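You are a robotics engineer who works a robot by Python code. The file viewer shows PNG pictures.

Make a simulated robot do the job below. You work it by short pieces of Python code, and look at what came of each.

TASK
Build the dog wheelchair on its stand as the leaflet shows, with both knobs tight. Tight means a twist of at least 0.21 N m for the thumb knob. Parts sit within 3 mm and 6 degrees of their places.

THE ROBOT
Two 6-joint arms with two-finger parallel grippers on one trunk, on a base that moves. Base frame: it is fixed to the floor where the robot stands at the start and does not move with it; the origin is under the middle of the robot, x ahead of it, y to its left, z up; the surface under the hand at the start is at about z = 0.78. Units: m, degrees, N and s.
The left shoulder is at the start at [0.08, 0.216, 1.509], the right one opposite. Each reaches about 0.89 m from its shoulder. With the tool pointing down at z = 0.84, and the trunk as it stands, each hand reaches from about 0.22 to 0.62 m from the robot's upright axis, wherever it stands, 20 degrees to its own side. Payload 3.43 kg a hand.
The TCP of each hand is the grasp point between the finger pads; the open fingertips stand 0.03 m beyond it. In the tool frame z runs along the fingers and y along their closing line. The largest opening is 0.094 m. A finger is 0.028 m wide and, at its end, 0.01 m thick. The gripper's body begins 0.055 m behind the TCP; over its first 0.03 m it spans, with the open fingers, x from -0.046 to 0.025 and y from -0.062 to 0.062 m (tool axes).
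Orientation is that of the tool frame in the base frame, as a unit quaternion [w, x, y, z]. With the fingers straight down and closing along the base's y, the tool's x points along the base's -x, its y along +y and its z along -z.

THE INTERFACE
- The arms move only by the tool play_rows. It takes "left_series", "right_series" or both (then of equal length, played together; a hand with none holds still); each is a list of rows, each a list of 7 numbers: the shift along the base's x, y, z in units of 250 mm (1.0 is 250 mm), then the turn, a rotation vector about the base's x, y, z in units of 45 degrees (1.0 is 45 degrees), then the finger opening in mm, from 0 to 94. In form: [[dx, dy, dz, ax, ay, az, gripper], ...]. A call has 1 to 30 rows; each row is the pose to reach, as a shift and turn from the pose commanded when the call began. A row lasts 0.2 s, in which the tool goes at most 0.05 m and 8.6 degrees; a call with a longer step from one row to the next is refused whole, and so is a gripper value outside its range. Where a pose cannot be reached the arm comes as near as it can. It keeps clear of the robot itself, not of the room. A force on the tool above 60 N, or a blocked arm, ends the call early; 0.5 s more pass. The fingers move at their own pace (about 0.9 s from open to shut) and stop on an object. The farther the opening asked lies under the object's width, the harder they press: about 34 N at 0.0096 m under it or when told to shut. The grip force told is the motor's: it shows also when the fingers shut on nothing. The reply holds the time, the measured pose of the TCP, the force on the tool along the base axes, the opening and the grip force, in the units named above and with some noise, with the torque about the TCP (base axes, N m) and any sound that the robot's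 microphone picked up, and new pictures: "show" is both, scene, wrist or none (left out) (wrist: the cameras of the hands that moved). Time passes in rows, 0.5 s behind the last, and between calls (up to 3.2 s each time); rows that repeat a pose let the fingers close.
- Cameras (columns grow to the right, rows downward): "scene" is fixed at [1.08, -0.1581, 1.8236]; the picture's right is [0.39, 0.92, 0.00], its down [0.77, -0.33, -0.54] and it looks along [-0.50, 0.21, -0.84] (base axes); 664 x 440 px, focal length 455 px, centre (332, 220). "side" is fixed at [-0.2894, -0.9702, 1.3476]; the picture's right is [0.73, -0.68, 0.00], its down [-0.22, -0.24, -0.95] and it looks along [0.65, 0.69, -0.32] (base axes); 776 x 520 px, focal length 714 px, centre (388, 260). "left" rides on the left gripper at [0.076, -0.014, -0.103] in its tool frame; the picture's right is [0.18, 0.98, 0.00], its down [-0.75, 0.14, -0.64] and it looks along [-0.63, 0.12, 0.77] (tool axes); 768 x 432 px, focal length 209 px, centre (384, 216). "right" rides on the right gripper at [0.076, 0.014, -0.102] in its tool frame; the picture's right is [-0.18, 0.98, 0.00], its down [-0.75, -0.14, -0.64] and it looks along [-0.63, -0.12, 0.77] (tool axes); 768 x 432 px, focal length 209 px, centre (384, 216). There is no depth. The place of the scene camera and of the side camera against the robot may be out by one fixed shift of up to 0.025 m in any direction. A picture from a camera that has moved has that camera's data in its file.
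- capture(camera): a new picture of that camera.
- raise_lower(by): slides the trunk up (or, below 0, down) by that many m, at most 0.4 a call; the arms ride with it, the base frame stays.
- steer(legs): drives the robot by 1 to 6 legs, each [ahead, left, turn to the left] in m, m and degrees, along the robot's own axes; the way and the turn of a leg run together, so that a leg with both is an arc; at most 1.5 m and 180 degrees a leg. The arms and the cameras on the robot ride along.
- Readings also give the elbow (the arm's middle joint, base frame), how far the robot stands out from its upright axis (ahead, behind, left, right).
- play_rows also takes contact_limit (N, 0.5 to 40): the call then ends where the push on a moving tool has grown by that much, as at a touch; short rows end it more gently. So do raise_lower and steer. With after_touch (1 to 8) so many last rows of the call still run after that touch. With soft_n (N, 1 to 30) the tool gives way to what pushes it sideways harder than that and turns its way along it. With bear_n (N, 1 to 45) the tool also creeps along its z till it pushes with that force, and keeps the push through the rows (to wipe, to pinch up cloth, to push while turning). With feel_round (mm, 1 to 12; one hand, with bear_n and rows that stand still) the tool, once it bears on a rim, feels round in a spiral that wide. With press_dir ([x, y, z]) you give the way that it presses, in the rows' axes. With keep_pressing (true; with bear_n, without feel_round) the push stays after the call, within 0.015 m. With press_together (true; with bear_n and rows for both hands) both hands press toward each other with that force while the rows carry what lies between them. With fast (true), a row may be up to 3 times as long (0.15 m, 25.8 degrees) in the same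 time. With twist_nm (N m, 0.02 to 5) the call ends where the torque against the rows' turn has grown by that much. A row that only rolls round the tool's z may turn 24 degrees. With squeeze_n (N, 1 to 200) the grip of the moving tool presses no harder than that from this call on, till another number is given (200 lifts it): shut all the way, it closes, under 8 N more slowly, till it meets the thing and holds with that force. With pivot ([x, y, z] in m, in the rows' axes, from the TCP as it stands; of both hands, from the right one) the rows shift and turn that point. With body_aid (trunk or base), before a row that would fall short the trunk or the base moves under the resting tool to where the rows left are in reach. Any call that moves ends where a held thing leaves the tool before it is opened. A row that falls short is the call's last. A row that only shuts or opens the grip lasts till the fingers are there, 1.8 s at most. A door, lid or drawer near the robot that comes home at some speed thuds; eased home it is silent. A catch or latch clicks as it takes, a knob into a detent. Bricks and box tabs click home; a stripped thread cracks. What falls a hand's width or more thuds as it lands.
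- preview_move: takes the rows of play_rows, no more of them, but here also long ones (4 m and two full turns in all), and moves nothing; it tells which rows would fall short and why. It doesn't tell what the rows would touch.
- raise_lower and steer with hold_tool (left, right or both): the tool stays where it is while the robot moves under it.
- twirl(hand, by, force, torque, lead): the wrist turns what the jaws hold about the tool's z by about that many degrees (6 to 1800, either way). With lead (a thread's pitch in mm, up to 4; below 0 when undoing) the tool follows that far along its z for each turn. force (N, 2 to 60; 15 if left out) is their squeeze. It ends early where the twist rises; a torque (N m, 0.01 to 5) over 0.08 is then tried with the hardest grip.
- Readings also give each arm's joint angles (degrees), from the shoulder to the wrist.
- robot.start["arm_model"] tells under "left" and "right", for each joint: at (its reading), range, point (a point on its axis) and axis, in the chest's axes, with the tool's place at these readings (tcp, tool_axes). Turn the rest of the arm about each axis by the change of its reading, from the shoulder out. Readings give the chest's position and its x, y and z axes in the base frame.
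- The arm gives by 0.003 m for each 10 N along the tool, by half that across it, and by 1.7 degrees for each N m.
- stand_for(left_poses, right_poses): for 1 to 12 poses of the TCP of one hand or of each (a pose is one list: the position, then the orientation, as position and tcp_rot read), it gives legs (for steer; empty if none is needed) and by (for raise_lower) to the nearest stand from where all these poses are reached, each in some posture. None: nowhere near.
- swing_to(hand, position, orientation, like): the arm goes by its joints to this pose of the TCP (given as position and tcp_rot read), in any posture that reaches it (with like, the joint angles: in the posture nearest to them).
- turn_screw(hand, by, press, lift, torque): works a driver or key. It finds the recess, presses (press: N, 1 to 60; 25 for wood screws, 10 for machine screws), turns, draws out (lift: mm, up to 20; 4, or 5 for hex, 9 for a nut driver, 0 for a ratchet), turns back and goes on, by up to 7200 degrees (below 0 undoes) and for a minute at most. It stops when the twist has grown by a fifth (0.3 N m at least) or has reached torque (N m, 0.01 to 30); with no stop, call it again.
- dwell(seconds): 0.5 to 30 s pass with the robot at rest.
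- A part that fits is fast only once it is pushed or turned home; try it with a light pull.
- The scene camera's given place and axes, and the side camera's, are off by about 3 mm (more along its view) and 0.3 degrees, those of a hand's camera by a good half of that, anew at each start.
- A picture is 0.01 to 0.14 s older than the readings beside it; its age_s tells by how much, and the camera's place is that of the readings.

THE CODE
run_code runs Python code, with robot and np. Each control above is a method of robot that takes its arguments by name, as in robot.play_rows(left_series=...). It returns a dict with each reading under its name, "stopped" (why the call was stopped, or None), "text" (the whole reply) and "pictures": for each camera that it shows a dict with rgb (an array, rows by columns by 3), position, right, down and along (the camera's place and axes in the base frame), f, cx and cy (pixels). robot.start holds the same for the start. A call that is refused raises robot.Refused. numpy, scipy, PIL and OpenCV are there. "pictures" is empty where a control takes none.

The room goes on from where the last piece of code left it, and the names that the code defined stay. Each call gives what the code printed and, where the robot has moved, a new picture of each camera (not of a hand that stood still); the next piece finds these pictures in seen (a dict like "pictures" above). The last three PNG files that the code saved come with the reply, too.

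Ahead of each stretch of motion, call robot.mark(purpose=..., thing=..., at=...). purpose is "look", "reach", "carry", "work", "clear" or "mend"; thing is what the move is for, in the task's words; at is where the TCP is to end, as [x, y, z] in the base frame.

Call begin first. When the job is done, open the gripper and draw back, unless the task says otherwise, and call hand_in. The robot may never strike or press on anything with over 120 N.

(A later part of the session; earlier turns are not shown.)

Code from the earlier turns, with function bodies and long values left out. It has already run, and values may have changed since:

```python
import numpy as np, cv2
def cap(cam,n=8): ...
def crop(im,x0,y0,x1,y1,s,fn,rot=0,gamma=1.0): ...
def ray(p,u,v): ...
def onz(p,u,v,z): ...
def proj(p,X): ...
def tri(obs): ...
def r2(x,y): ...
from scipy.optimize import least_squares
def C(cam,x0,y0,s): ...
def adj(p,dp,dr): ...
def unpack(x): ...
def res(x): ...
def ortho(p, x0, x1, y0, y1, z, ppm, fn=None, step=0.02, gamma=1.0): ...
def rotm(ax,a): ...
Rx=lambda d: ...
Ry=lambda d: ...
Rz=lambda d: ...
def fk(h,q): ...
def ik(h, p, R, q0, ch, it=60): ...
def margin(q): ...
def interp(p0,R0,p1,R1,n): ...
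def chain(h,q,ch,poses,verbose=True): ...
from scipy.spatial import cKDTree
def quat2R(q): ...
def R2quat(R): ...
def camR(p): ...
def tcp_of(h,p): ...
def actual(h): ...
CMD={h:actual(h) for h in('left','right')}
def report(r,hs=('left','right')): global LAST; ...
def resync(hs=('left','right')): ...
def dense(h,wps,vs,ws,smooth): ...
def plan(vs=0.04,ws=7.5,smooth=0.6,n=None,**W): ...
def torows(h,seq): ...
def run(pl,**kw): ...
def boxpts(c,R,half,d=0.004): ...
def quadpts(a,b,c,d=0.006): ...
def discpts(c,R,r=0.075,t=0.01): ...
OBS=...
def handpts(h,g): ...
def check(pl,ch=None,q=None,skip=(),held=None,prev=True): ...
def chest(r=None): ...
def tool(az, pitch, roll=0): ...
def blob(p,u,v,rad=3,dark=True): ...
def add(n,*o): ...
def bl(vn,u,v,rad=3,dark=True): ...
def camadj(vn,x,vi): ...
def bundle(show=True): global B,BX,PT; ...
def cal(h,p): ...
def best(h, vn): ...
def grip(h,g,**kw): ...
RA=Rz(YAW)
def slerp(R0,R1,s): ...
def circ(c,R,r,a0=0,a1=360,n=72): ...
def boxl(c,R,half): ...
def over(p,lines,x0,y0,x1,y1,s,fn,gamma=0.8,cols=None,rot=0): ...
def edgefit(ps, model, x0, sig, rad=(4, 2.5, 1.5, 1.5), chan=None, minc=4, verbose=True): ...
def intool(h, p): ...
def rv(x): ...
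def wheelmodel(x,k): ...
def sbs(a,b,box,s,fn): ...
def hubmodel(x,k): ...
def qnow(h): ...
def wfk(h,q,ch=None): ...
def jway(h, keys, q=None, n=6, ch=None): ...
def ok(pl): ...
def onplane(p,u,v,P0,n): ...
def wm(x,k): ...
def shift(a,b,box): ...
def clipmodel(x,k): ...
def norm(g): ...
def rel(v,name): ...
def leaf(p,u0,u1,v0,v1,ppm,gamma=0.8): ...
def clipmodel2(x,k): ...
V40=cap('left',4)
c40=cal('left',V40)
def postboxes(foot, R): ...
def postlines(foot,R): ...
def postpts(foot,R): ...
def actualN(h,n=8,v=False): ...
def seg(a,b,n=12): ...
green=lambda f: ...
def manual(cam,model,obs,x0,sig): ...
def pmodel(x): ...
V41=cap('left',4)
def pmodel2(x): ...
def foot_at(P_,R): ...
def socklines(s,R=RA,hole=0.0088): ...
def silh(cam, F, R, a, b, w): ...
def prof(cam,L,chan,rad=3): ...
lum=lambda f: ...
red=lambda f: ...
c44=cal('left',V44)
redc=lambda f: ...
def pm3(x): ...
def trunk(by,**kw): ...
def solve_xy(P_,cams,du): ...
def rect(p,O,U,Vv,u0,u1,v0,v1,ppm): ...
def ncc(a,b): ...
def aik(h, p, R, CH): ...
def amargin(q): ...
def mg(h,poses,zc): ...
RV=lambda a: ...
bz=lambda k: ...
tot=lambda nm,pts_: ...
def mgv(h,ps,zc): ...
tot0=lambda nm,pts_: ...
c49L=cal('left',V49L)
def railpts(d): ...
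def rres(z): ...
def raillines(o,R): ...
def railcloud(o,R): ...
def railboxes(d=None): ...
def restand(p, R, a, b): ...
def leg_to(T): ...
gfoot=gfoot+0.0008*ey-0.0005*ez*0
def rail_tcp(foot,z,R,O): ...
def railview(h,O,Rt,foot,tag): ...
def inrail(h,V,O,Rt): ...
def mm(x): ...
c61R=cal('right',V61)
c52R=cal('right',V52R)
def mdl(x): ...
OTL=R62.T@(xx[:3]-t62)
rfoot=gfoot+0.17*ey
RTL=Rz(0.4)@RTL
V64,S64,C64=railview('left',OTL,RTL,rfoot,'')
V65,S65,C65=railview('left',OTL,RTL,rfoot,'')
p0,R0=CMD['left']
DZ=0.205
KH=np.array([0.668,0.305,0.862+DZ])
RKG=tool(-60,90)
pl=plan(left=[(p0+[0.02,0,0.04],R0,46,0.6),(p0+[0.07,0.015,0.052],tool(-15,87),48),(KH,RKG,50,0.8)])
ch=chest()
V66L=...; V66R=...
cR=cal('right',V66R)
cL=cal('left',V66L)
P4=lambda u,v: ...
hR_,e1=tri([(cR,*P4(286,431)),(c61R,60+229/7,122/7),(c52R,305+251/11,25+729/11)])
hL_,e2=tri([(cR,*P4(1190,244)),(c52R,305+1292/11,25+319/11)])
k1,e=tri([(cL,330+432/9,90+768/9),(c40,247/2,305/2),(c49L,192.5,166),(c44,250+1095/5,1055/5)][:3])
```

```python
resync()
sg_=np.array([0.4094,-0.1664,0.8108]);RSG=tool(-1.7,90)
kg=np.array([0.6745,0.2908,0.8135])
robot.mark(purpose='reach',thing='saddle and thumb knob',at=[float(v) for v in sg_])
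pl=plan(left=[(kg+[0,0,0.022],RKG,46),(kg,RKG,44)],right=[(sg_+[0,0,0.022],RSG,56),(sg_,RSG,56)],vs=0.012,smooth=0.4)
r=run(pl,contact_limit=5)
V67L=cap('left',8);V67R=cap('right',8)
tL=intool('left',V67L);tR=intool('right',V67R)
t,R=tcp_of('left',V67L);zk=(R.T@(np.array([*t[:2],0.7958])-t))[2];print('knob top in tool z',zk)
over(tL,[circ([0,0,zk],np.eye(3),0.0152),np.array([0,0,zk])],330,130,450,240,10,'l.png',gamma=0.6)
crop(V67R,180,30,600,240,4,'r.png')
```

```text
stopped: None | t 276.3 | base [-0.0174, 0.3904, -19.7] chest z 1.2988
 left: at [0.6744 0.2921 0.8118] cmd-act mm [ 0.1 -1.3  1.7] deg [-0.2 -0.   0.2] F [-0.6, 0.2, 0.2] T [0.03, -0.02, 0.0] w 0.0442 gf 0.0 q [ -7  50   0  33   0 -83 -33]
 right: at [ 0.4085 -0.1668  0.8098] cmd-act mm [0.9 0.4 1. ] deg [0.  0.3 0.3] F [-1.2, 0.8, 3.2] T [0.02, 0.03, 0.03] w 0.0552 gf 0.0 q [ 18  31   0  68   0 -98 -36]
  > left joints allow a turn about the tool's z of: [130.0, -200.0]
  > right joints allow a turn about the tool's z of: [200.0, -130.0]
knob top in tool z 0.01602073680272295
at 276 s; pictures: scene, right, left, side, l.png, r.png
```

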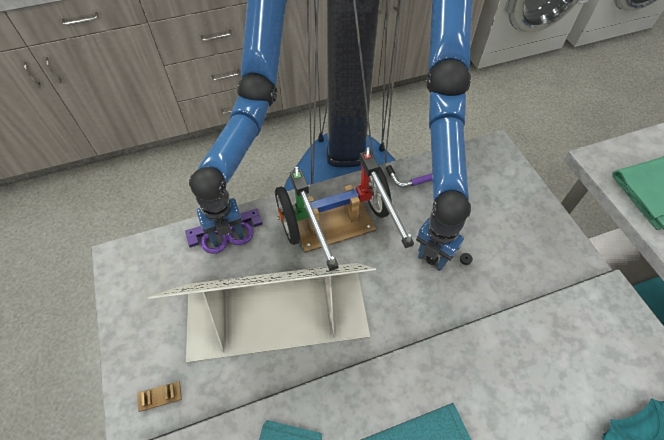

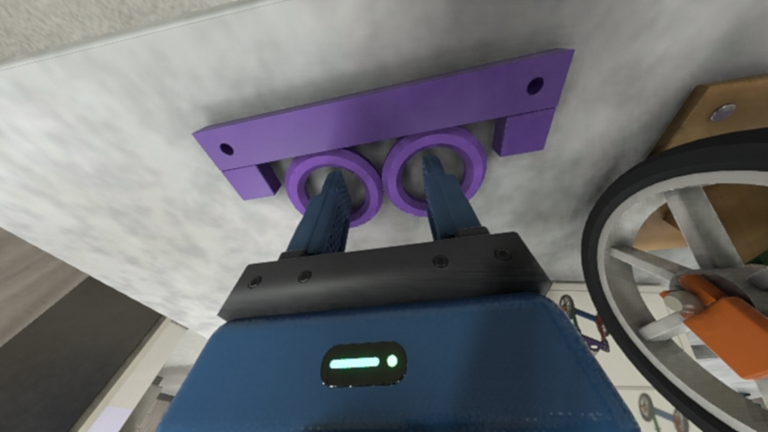

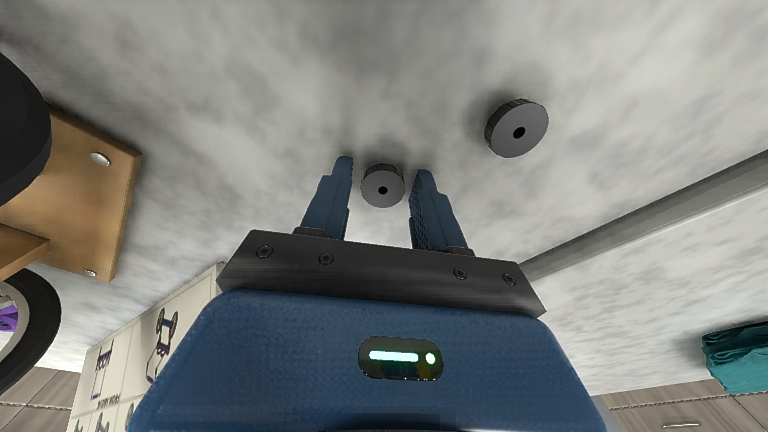

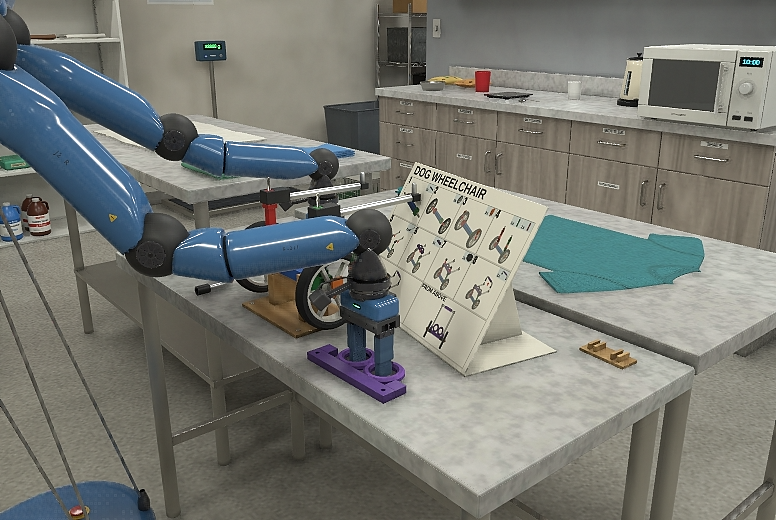

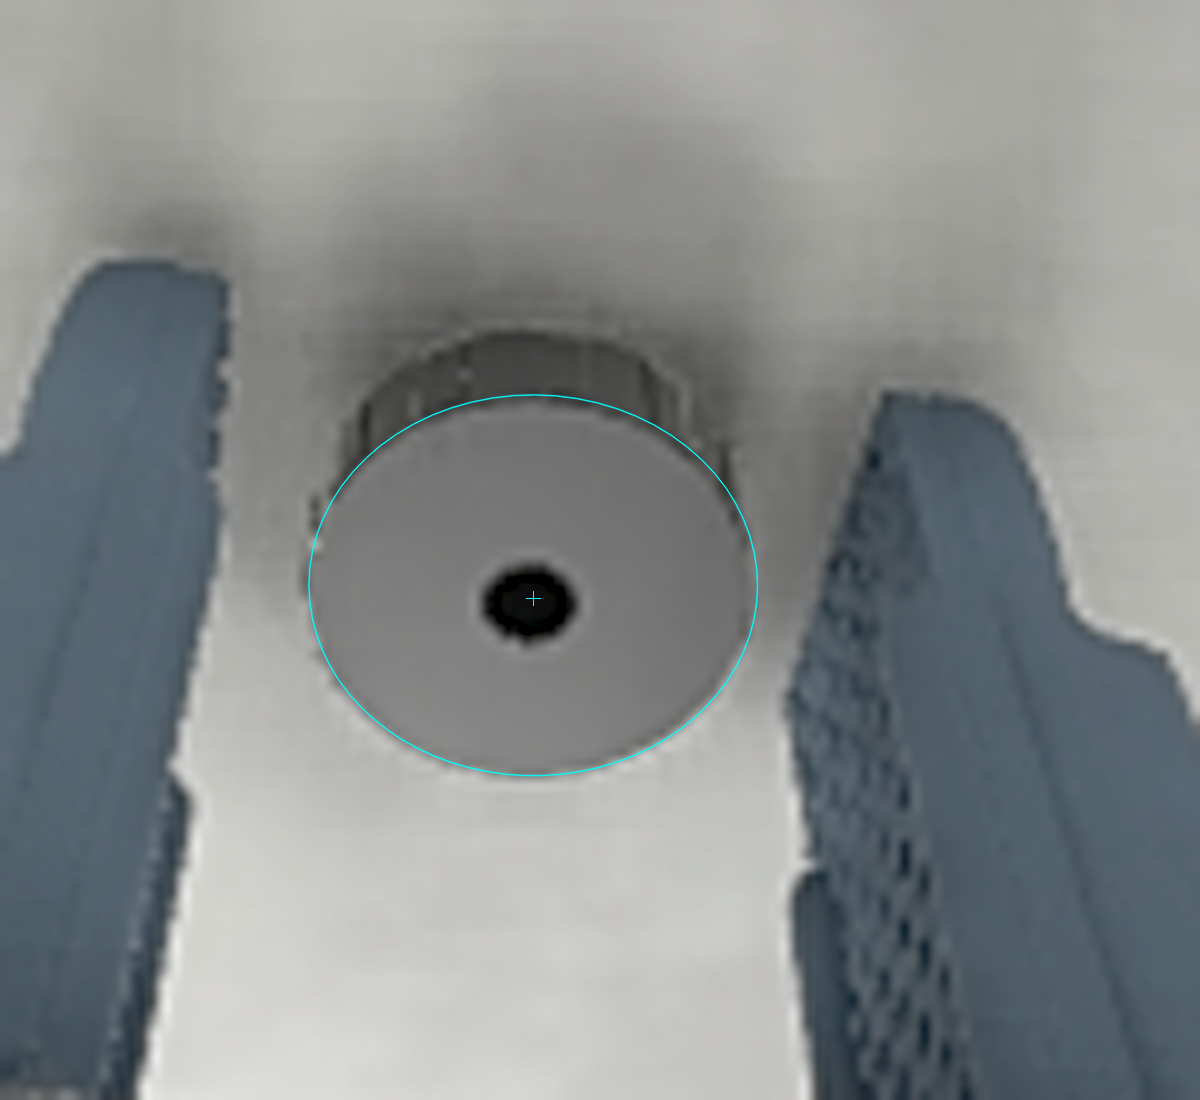

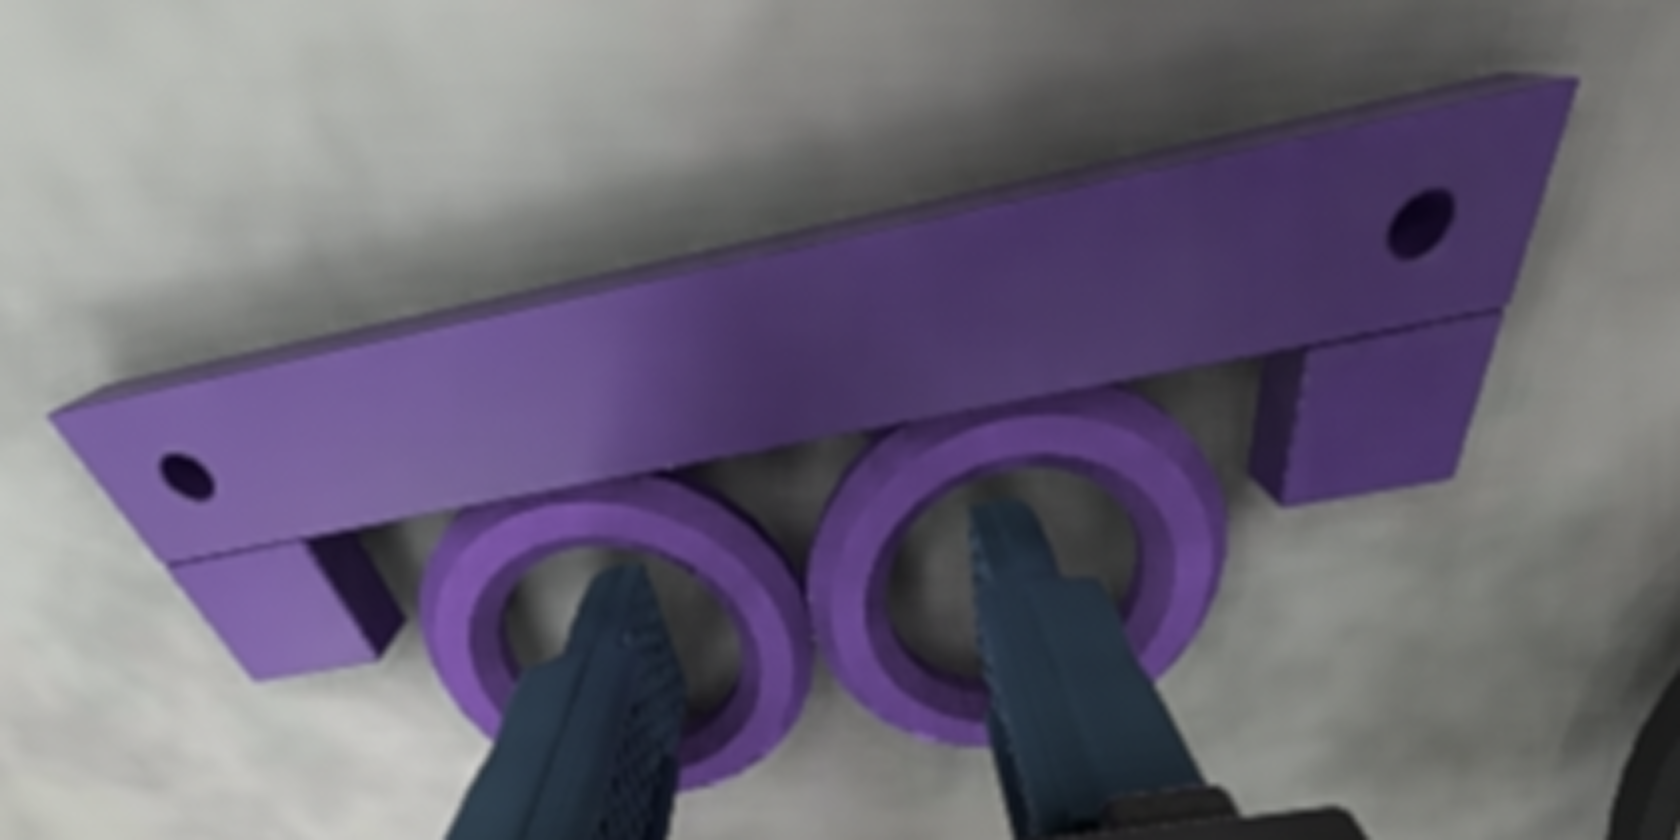

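```python
pR,RR_=CMD['right'];pL,RL_=CMD['left']
robot.mark(purpose='reach',thing='saddle and thumb knob',at=[float(v) for v in pR])
r=run({'left':[(pL,RL_,40),(pL,RL_,0)],'right':[(pR+[0,0,0.0015],RR_,52),(pR+[0,0,0.0015],RR_,0)]})
V68L=cap('left',8);V68R=cap('right',8)
tL=intool('left',V68L);tR=intool('right',V68R)
over(tL,[circ([0,0,zk],np.eye(3),0.0152),np.array([0,0,zk])],330,130,450,240,10,'l.png',gamma=0.6)
crop(V68R,180,30,600,240,4,'r.png')
```

```text
stopped: None | t 281.6 | base [-0.0174, 0.3904, -19.7] chest z 1.2987
 left: at [0.676  0.2907 0.8132] cmd-act mm [-1.5  0.1  0.3] deg [-0.1  0.3  0.2] F [0.1, 0.5, 0.8] T [0.03, 0.02, -0.01] w 0.0287 gf 34.6 q [ -7  50   0  33   0 -83 -33]
 right: at [ 0.4083 -0.1669  0.8109] cmd-act mm [1.1 0.5 1.4] deg [-0.   0.1  0.3] F [0.7, 0.0, 0.7] T [0.0, -0.01, -0.02] w 0.0329 gf 34.0 q [ 18  30   0  68   0 -98 -36]
  > left joints allow a turn about the tool's z of: [130.0, -200.0]
  > right joints allow a turn about the tool's z of: [200.0, -130.0]
at 286 s; pictures: scene, right, left, side, l.png, r.png
```

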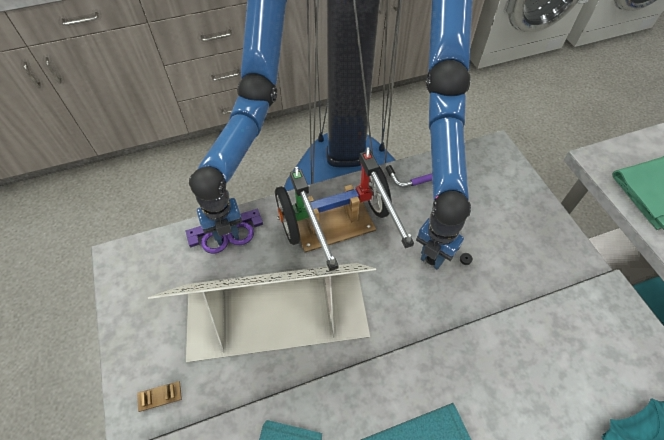

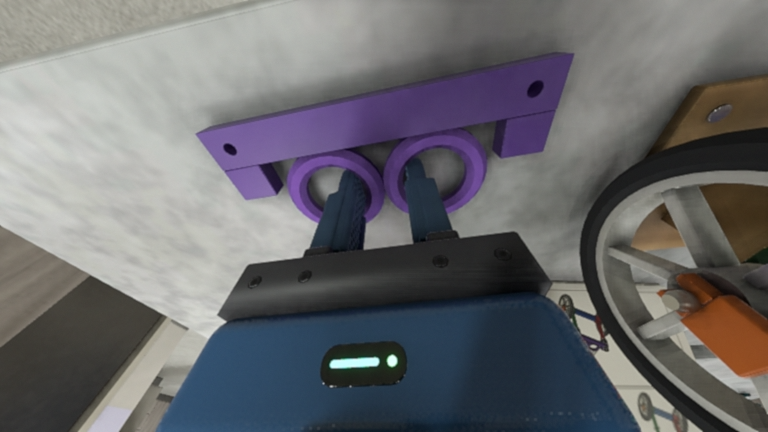

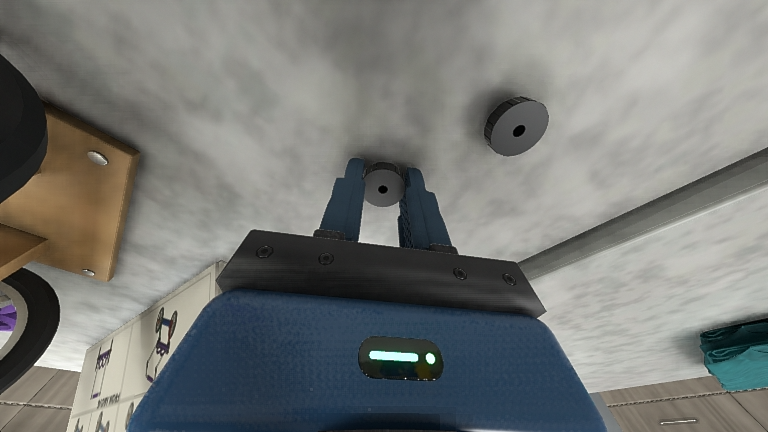

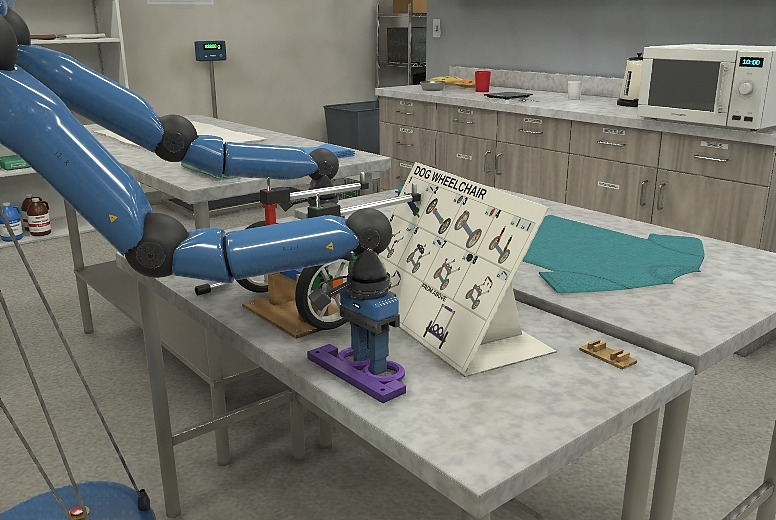

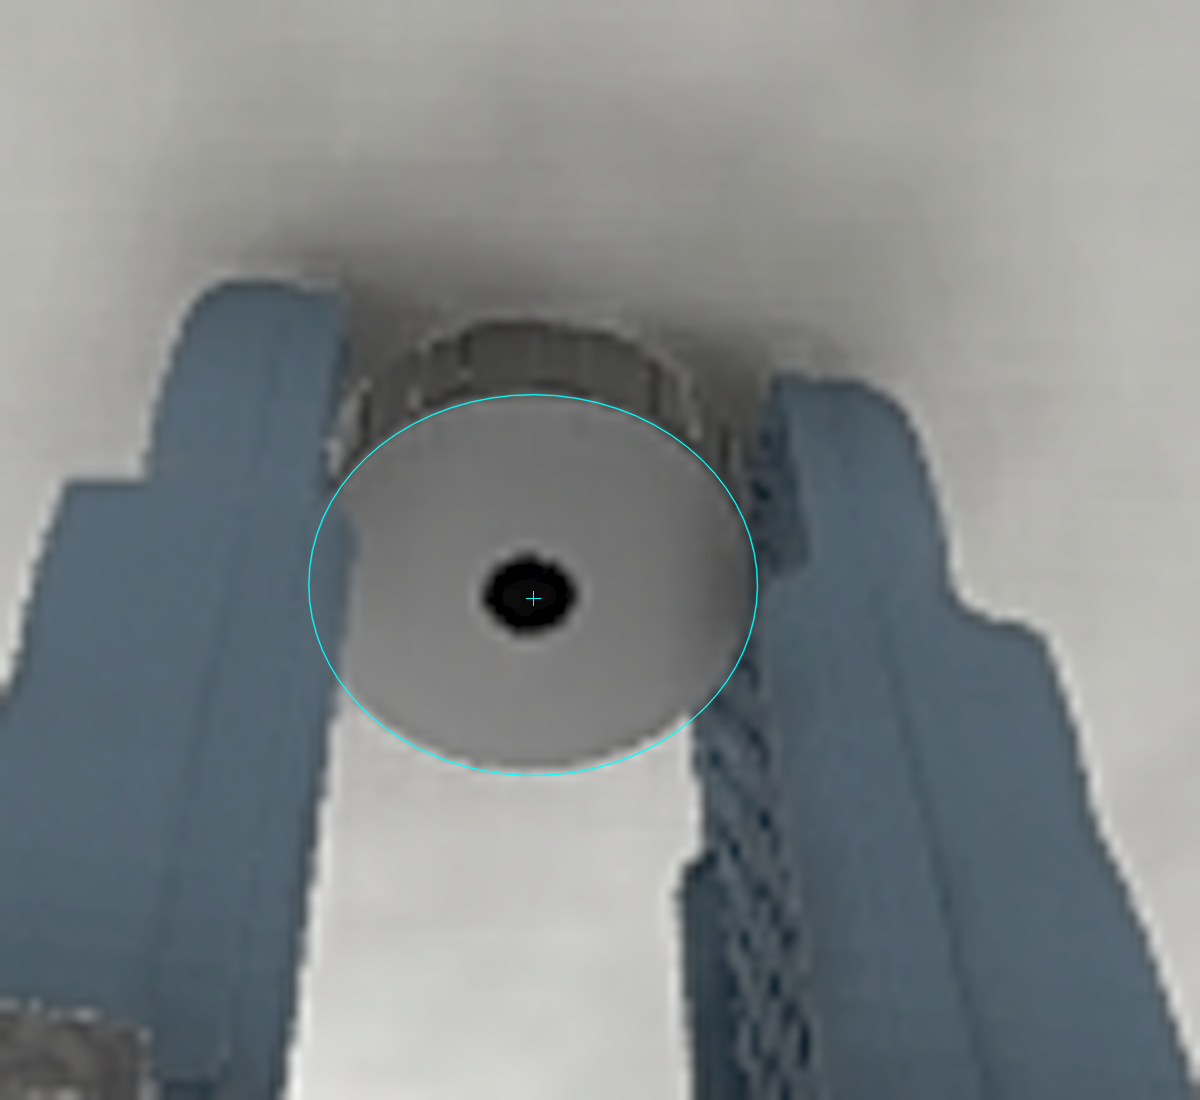

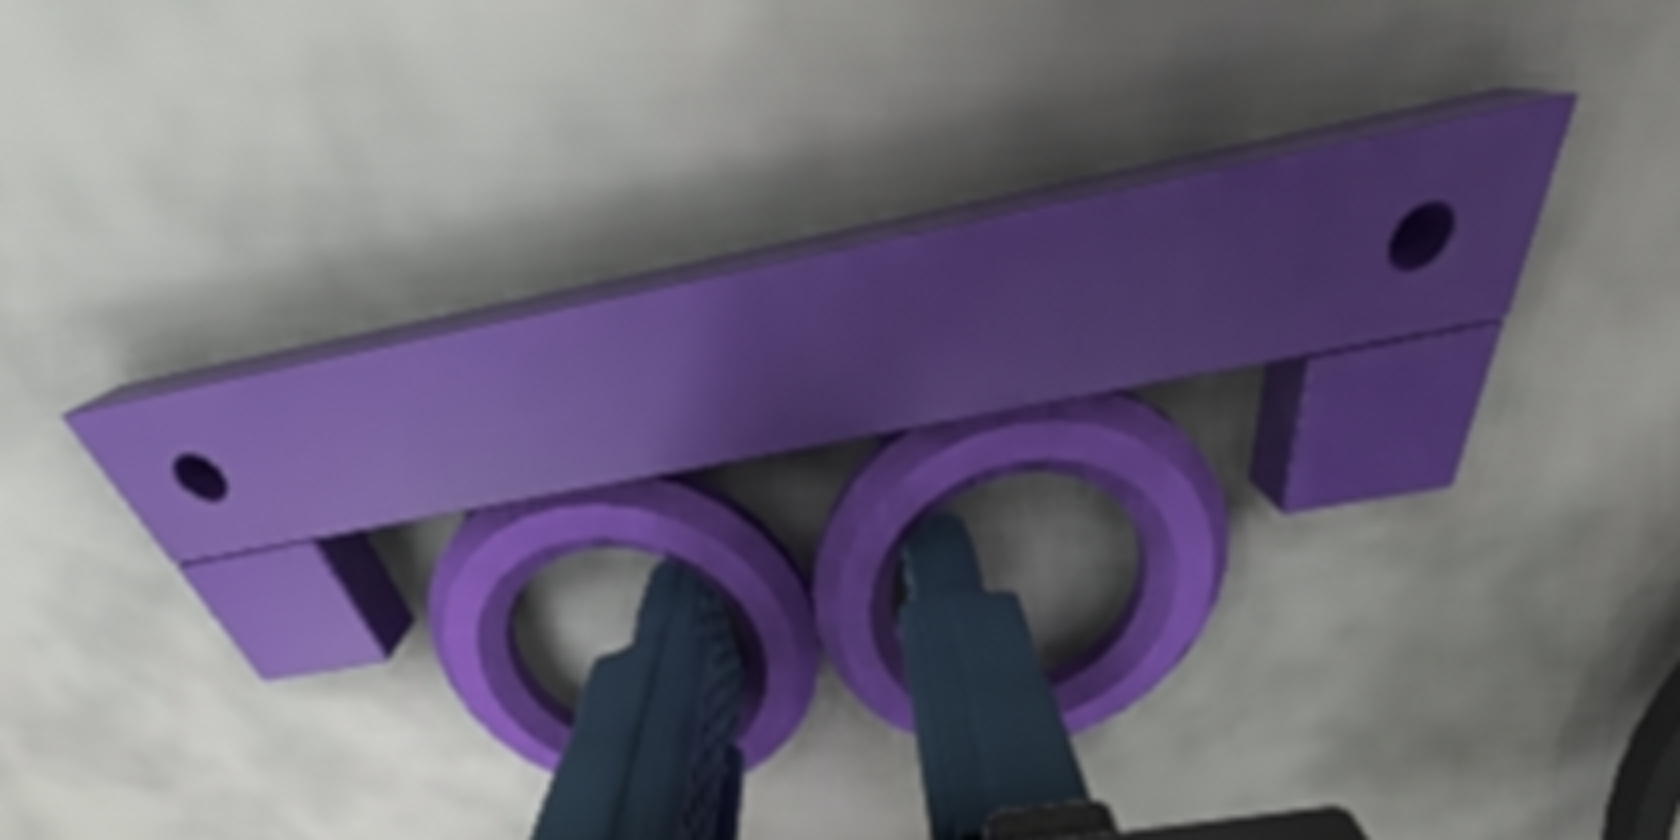

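```python
OBS.pop('saddle',None)
robot.mark(purpose='carry',thing='saddle',at=[0.509,0.1055,1.04])
r=trunk(0.209)
V69L=cap('left',8);V69R=cap('right',8);S69=cap('side',8);C69=cap('scene',8)
print('knob',shift(V68L,V69L,(372,178,394,200)),'holes',shift(V68R,V69R,(220,140,242,158)),shift(V68R,V69R,(524,76,548,100)))
tR=intool('right',V69R)
def darkblob(V,u,v,rad=9):
    x0,y0=int(u-rad),int(v-rad);g=V['f32'][y0:y0+2*rad,x0:x0+2*rad].mean(2);lo=np.percentile(g,4);hi=np.median(g)
    w=np.clip((hi-g)/(hi-lo)*2-0.5,0,1);yy,xx_=np.mgrid[:2*rad,:2*rad];return x0+0.5+(w*xx_).sum()/w.sum(),y0+0.5+(w*yy).sum()/w.sum()
h1=darkblob(V69R,230,149,10);h2=darkblob(V69R,535,89,12);print(h1,h2)
for z in(0.017,0.018,0.019):
    a,b=onz(tR,*h1,z),onz(tR,*h2,z);print(z,a,b,np.linalg.norm(a-b))
crop(V69R,180,30,600,240,4,'r.png')
crop(S69,290,190,440,290,10,'s.png')
```

```text
stopped: None | t 289.6 | base [-0.0174, 0.3904, -19.7] chest z 1.5075
 left: at [0.6746 0.2899 1.0194] cmd-act mm [-0.1  0.9  2.9] deg [-0.2  0.3  0.1] F [-0.1, 0.1, -0.5] T [0.02, -0.01, 0.0] w 0.0287 gf 34.3 q [ -7  49   0  34   0 -83 -33]
 right: at [ 0.4089 -0.1668  1.0195] cmd-act mm [0.5 0.4 1.6] deg [-0.   0.1  0.3] F [0.4, 0.6, -1.4] T [0.03, 0.0, 0.02] w 0.0328 gf 33.9 q [ 18  31   0  68   0 -98 -36]
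knob [-0.01  0.01] holes [0.01 0.01] [0.   0.02]
(np.float64(230.11100916405894), np.float64(149.34170644025298)) (np.float64(535.2739885418449), np.float64(89.01711221446946))
0.017 [ 0.0445 -0.0837  0.017 ] [0.0444 0.0844 0.017 ] 0.16807677968659046
0.018 [ 0.0442 -0.0845  0.018 ] [0.0441 0.0849 0.018 ] 0.16948429206110394
0.019 [ 0.0439 -0.0854  0.019 ] [0.0439 0.0855 0.019 ] 0.17089180443561744
at 298 s; pictures: scene, right, left, side, r.png, s.png
```

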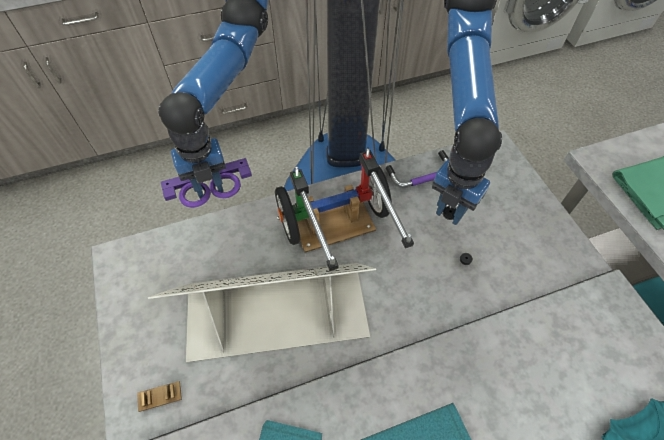

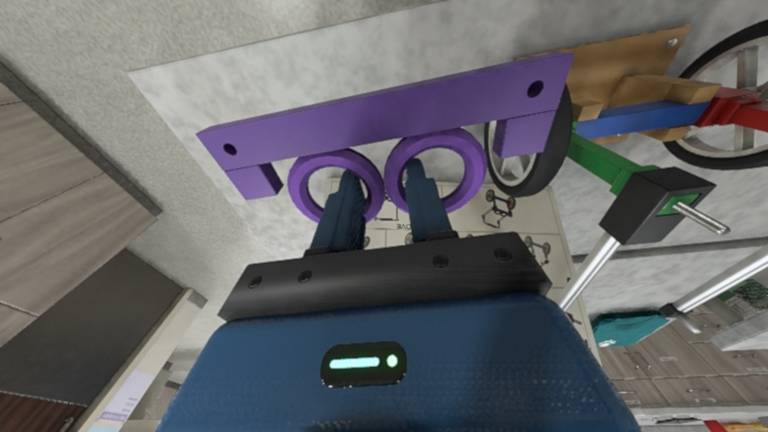

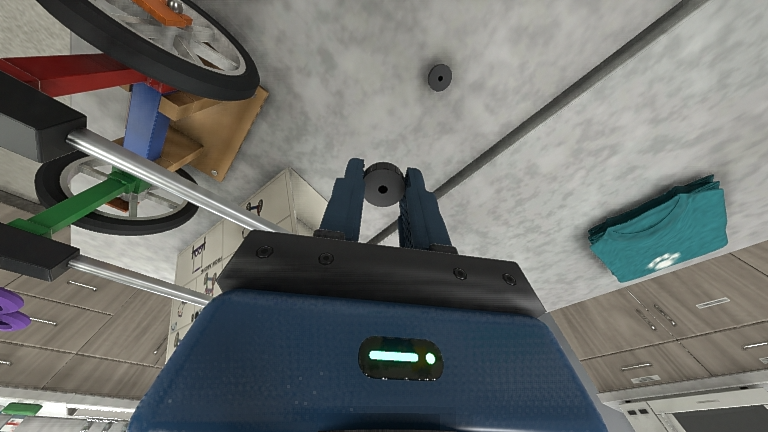

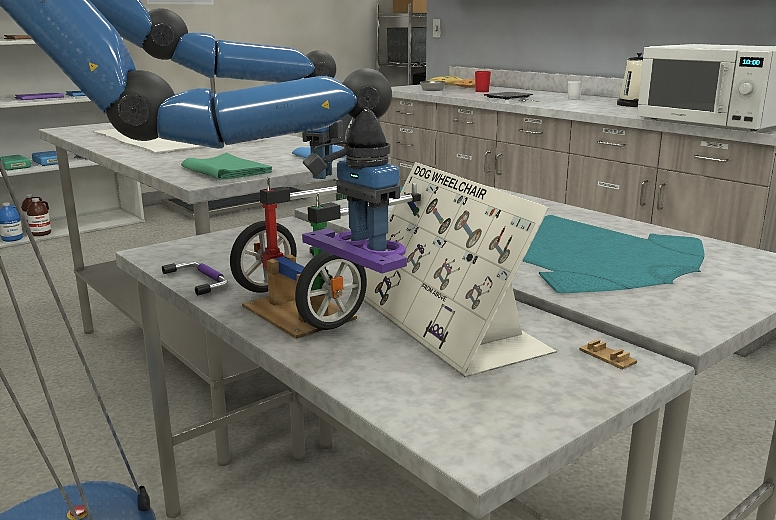

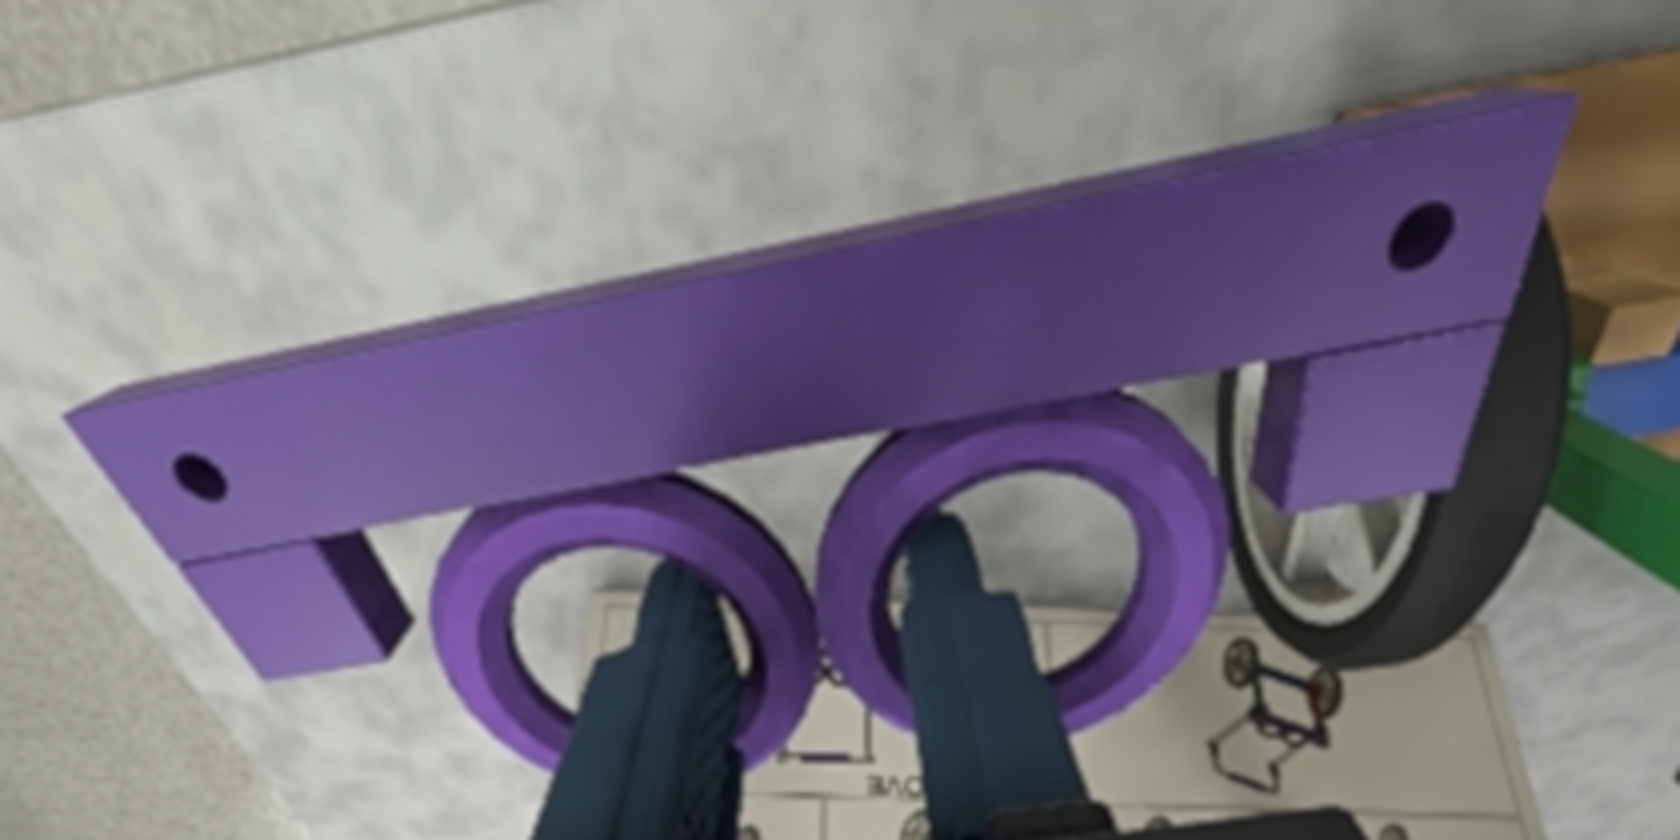

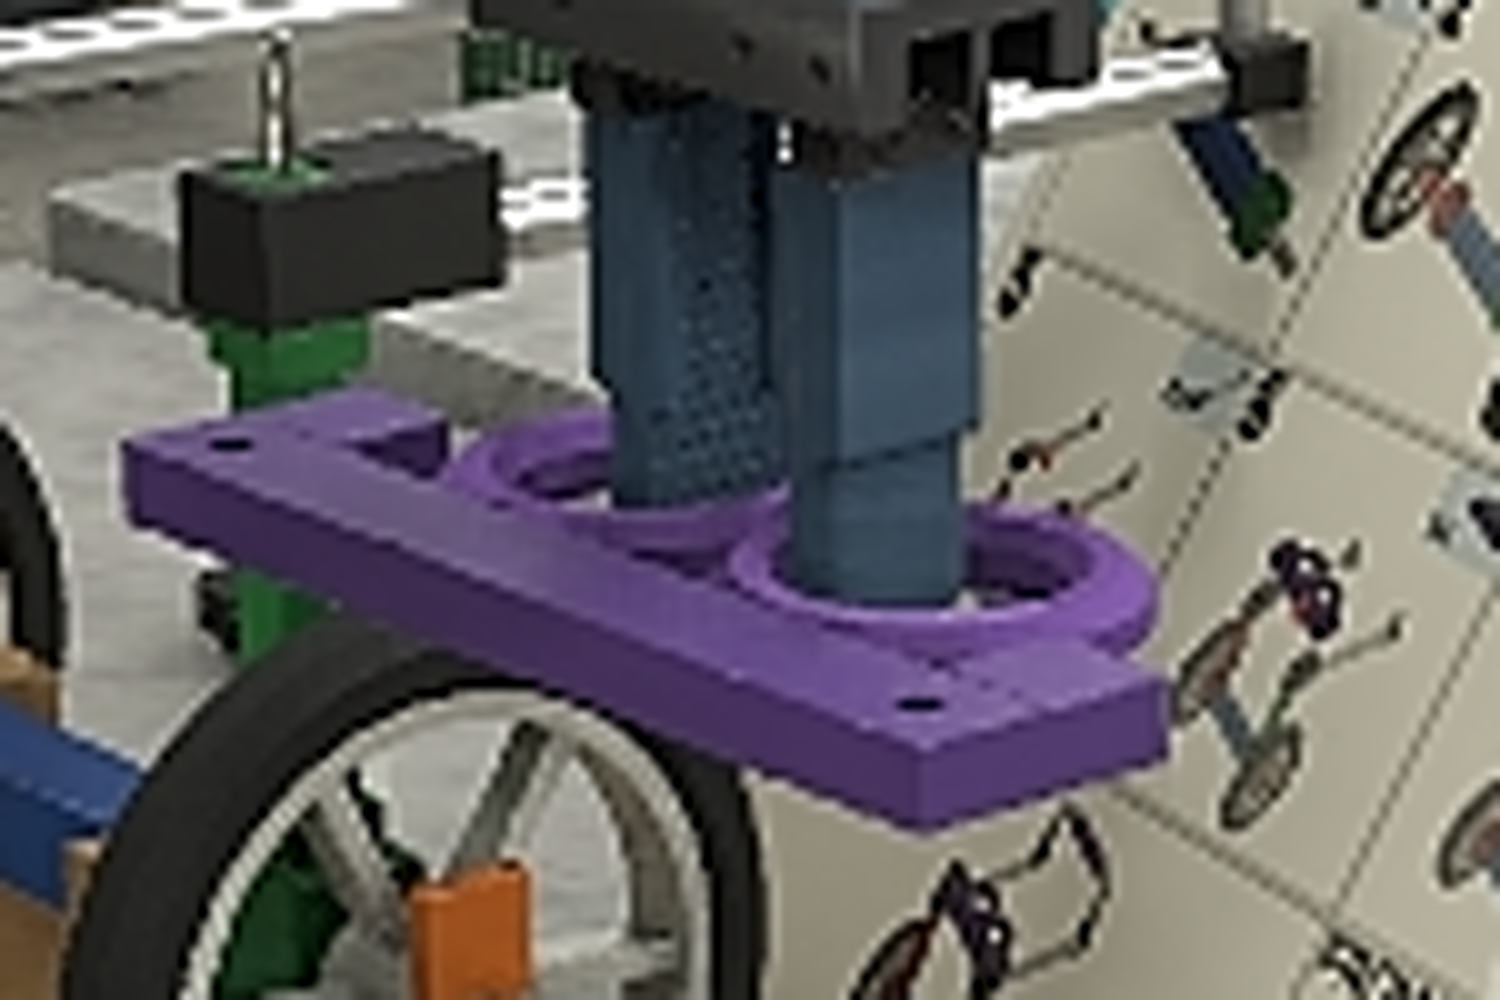

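```python
HT=np.array([0.0441,0.0002,0.0313])
def saddlecloud():
    P_=[boxpts(np.array([0.0441,0,0.0248]),np.eye(3),np.array([0.012,0.098,0.0065]))]
    for s_ in(-1,1):
        P_+=[boxpts(np.array([0.02,s_*0.086,0.0248]),np.eye(3),np.array([0.012,0.012,0.0065])),circ([0,s_*0.034,0.031],np.eye(3),0.028),circ([0,s_*0.034,0.025],np.eye(3),0.034)]
    return np.concatenate(P_)
heldS=saddlecloud();heldK=np.r_[circ([0,0,0.017],np.eye(3),0.015),circ([0,0,0.033],np.eye(3),0.009)]
resync()
RSI=tool(-3.3,90);mid=(gfoot+rfoot)/2
pS=np.array([mid[0],mid[1],1.0405])-RSI@HT;print(pS)
q0,Q0_=CMD['right'];p0,R0=CMD['left']
pl=plan(right=[(q0+[0.04,0.02,0.055],tool(-2.5,87),0,0.7),(pS+[0.012,-0.12,0.012],tool(-3.3,87),0),(pS+[0.002,-0.012,0.009],tool(-3.3,89),0,0.7),(pS,RSI,0,0.3)],
        left=[((0.525,0.295,1.068),tool(-75,89),0,0.4)])
check(pl,held={'right':heldS,'left':heldK},prev=False)
T_=cKDTree(np.r_[OBS['rpost'],OBS['gpost']]);dm=[round(T_.query(heldS@R.T+p)[0].min()*1000) for p,R,g in pl['right']];print(dm)
if ok(pl) and min(dm)>=4:
    robot.mark(purpose='carry',thing='saddle',at=[float(v) for v in pS-[0,0,0.031]])
    r=run(pl)
    V70L=cap('left',4);V70R=cap('right',6);S70=cap('side',6);C70=cap('scene',6)
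    t70,R70=tcp_of('right',V70R);c70=cal('right',V70R)
    HW=[t70+R70@(HT+[0,s_*0.085,0]) for s_ in(-1,1)];print(HW,gfoot,rfoot)
    Lh=[circ(h_,np.eye(3),0.0035) for h_ in HW]+[circ(h_+[0,0,0.013],np.eye(3),0.0035) for h_ in HW]+[np.array([h_,h_-[0,0,0.031]]) for h_ in HW]
    Lp=postlines(gfoot,RA)+postlines(rfoot,RA);cols=[(0,255,255)]*len(Lh)+[(255,255,0)]*len(Lp)
    over(c70,Lh+Lp,180,20,600,200,4,'r.png',cols=cols)
    over(cal('side',S70),Lh+Lp,245,150,365,240,14,'s.png',cols=cols)
    over(cal('left',V70L),Lh+Lp,130,40,400,260,5,'l.png',cols=cols)
```

```text
[0.5084 0.1055 1.0718]
right 14 rows; margin 7 (row 11, joint 4) err 0.0000 end q [ -14   30   78    0 -108   -3] near(mm,row): {('held', 'gpost'): (6, 13), ('held', 'rpost'): (6, 13), ('held', 'railR'): (32, 13), ('held', 'railL'): (32, 13)}
left 14 rows; margin 3 (row 13, joint 4) err 0.0000 end q [ -14   22   91    1 -112  -41] near(mm,row): {}
[88, 81, 71, 54, 25, 12, 13, 14, 14, 14, 13, 11, 7, 6]
every row is in reach
stopped: None | t 306.5 | base [-0.0174, 0.3904, -19.7] chest z 1.5076
 right: at [0.5101 0.1044 1.0726] cmd-act mm [-1.8  1.1 -0.8] deg [ 0.1  0.5 -0. ] F [-0.2, -0.8, -0.4] T [-0.02, -0.02, -0.01] w 0.0325 gf 34.3 q [ -14   30    0   78    0 -108   -3]
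 left: at [0.5262 0.2966 1.0675] cmd-act mm [-1.2 -1.6  0.5] deg [ 0.1 -0.1  0. ] F [0.5, 0.5, -0.3] T [0.01, -0.02, -0.02] w 0.0287 gf 34.3 q [ -14   22    0   91    1 -112  -41]
  > left joints allow a turn about the tool's z of: [130.0, -210.0]
  > right joints allow a turn about the tool's z of: [170.0, -170.0]
[array([0.4615, 0.0222, 1.041 ]), array([0.4712, 0.192 , 1.0409])] [0.4594 0.0234 0.8543] [0.4692 0.1931 0.8543]
at 312 s; pictures: scene, right, left, side, r.png, s.png, l.png
```

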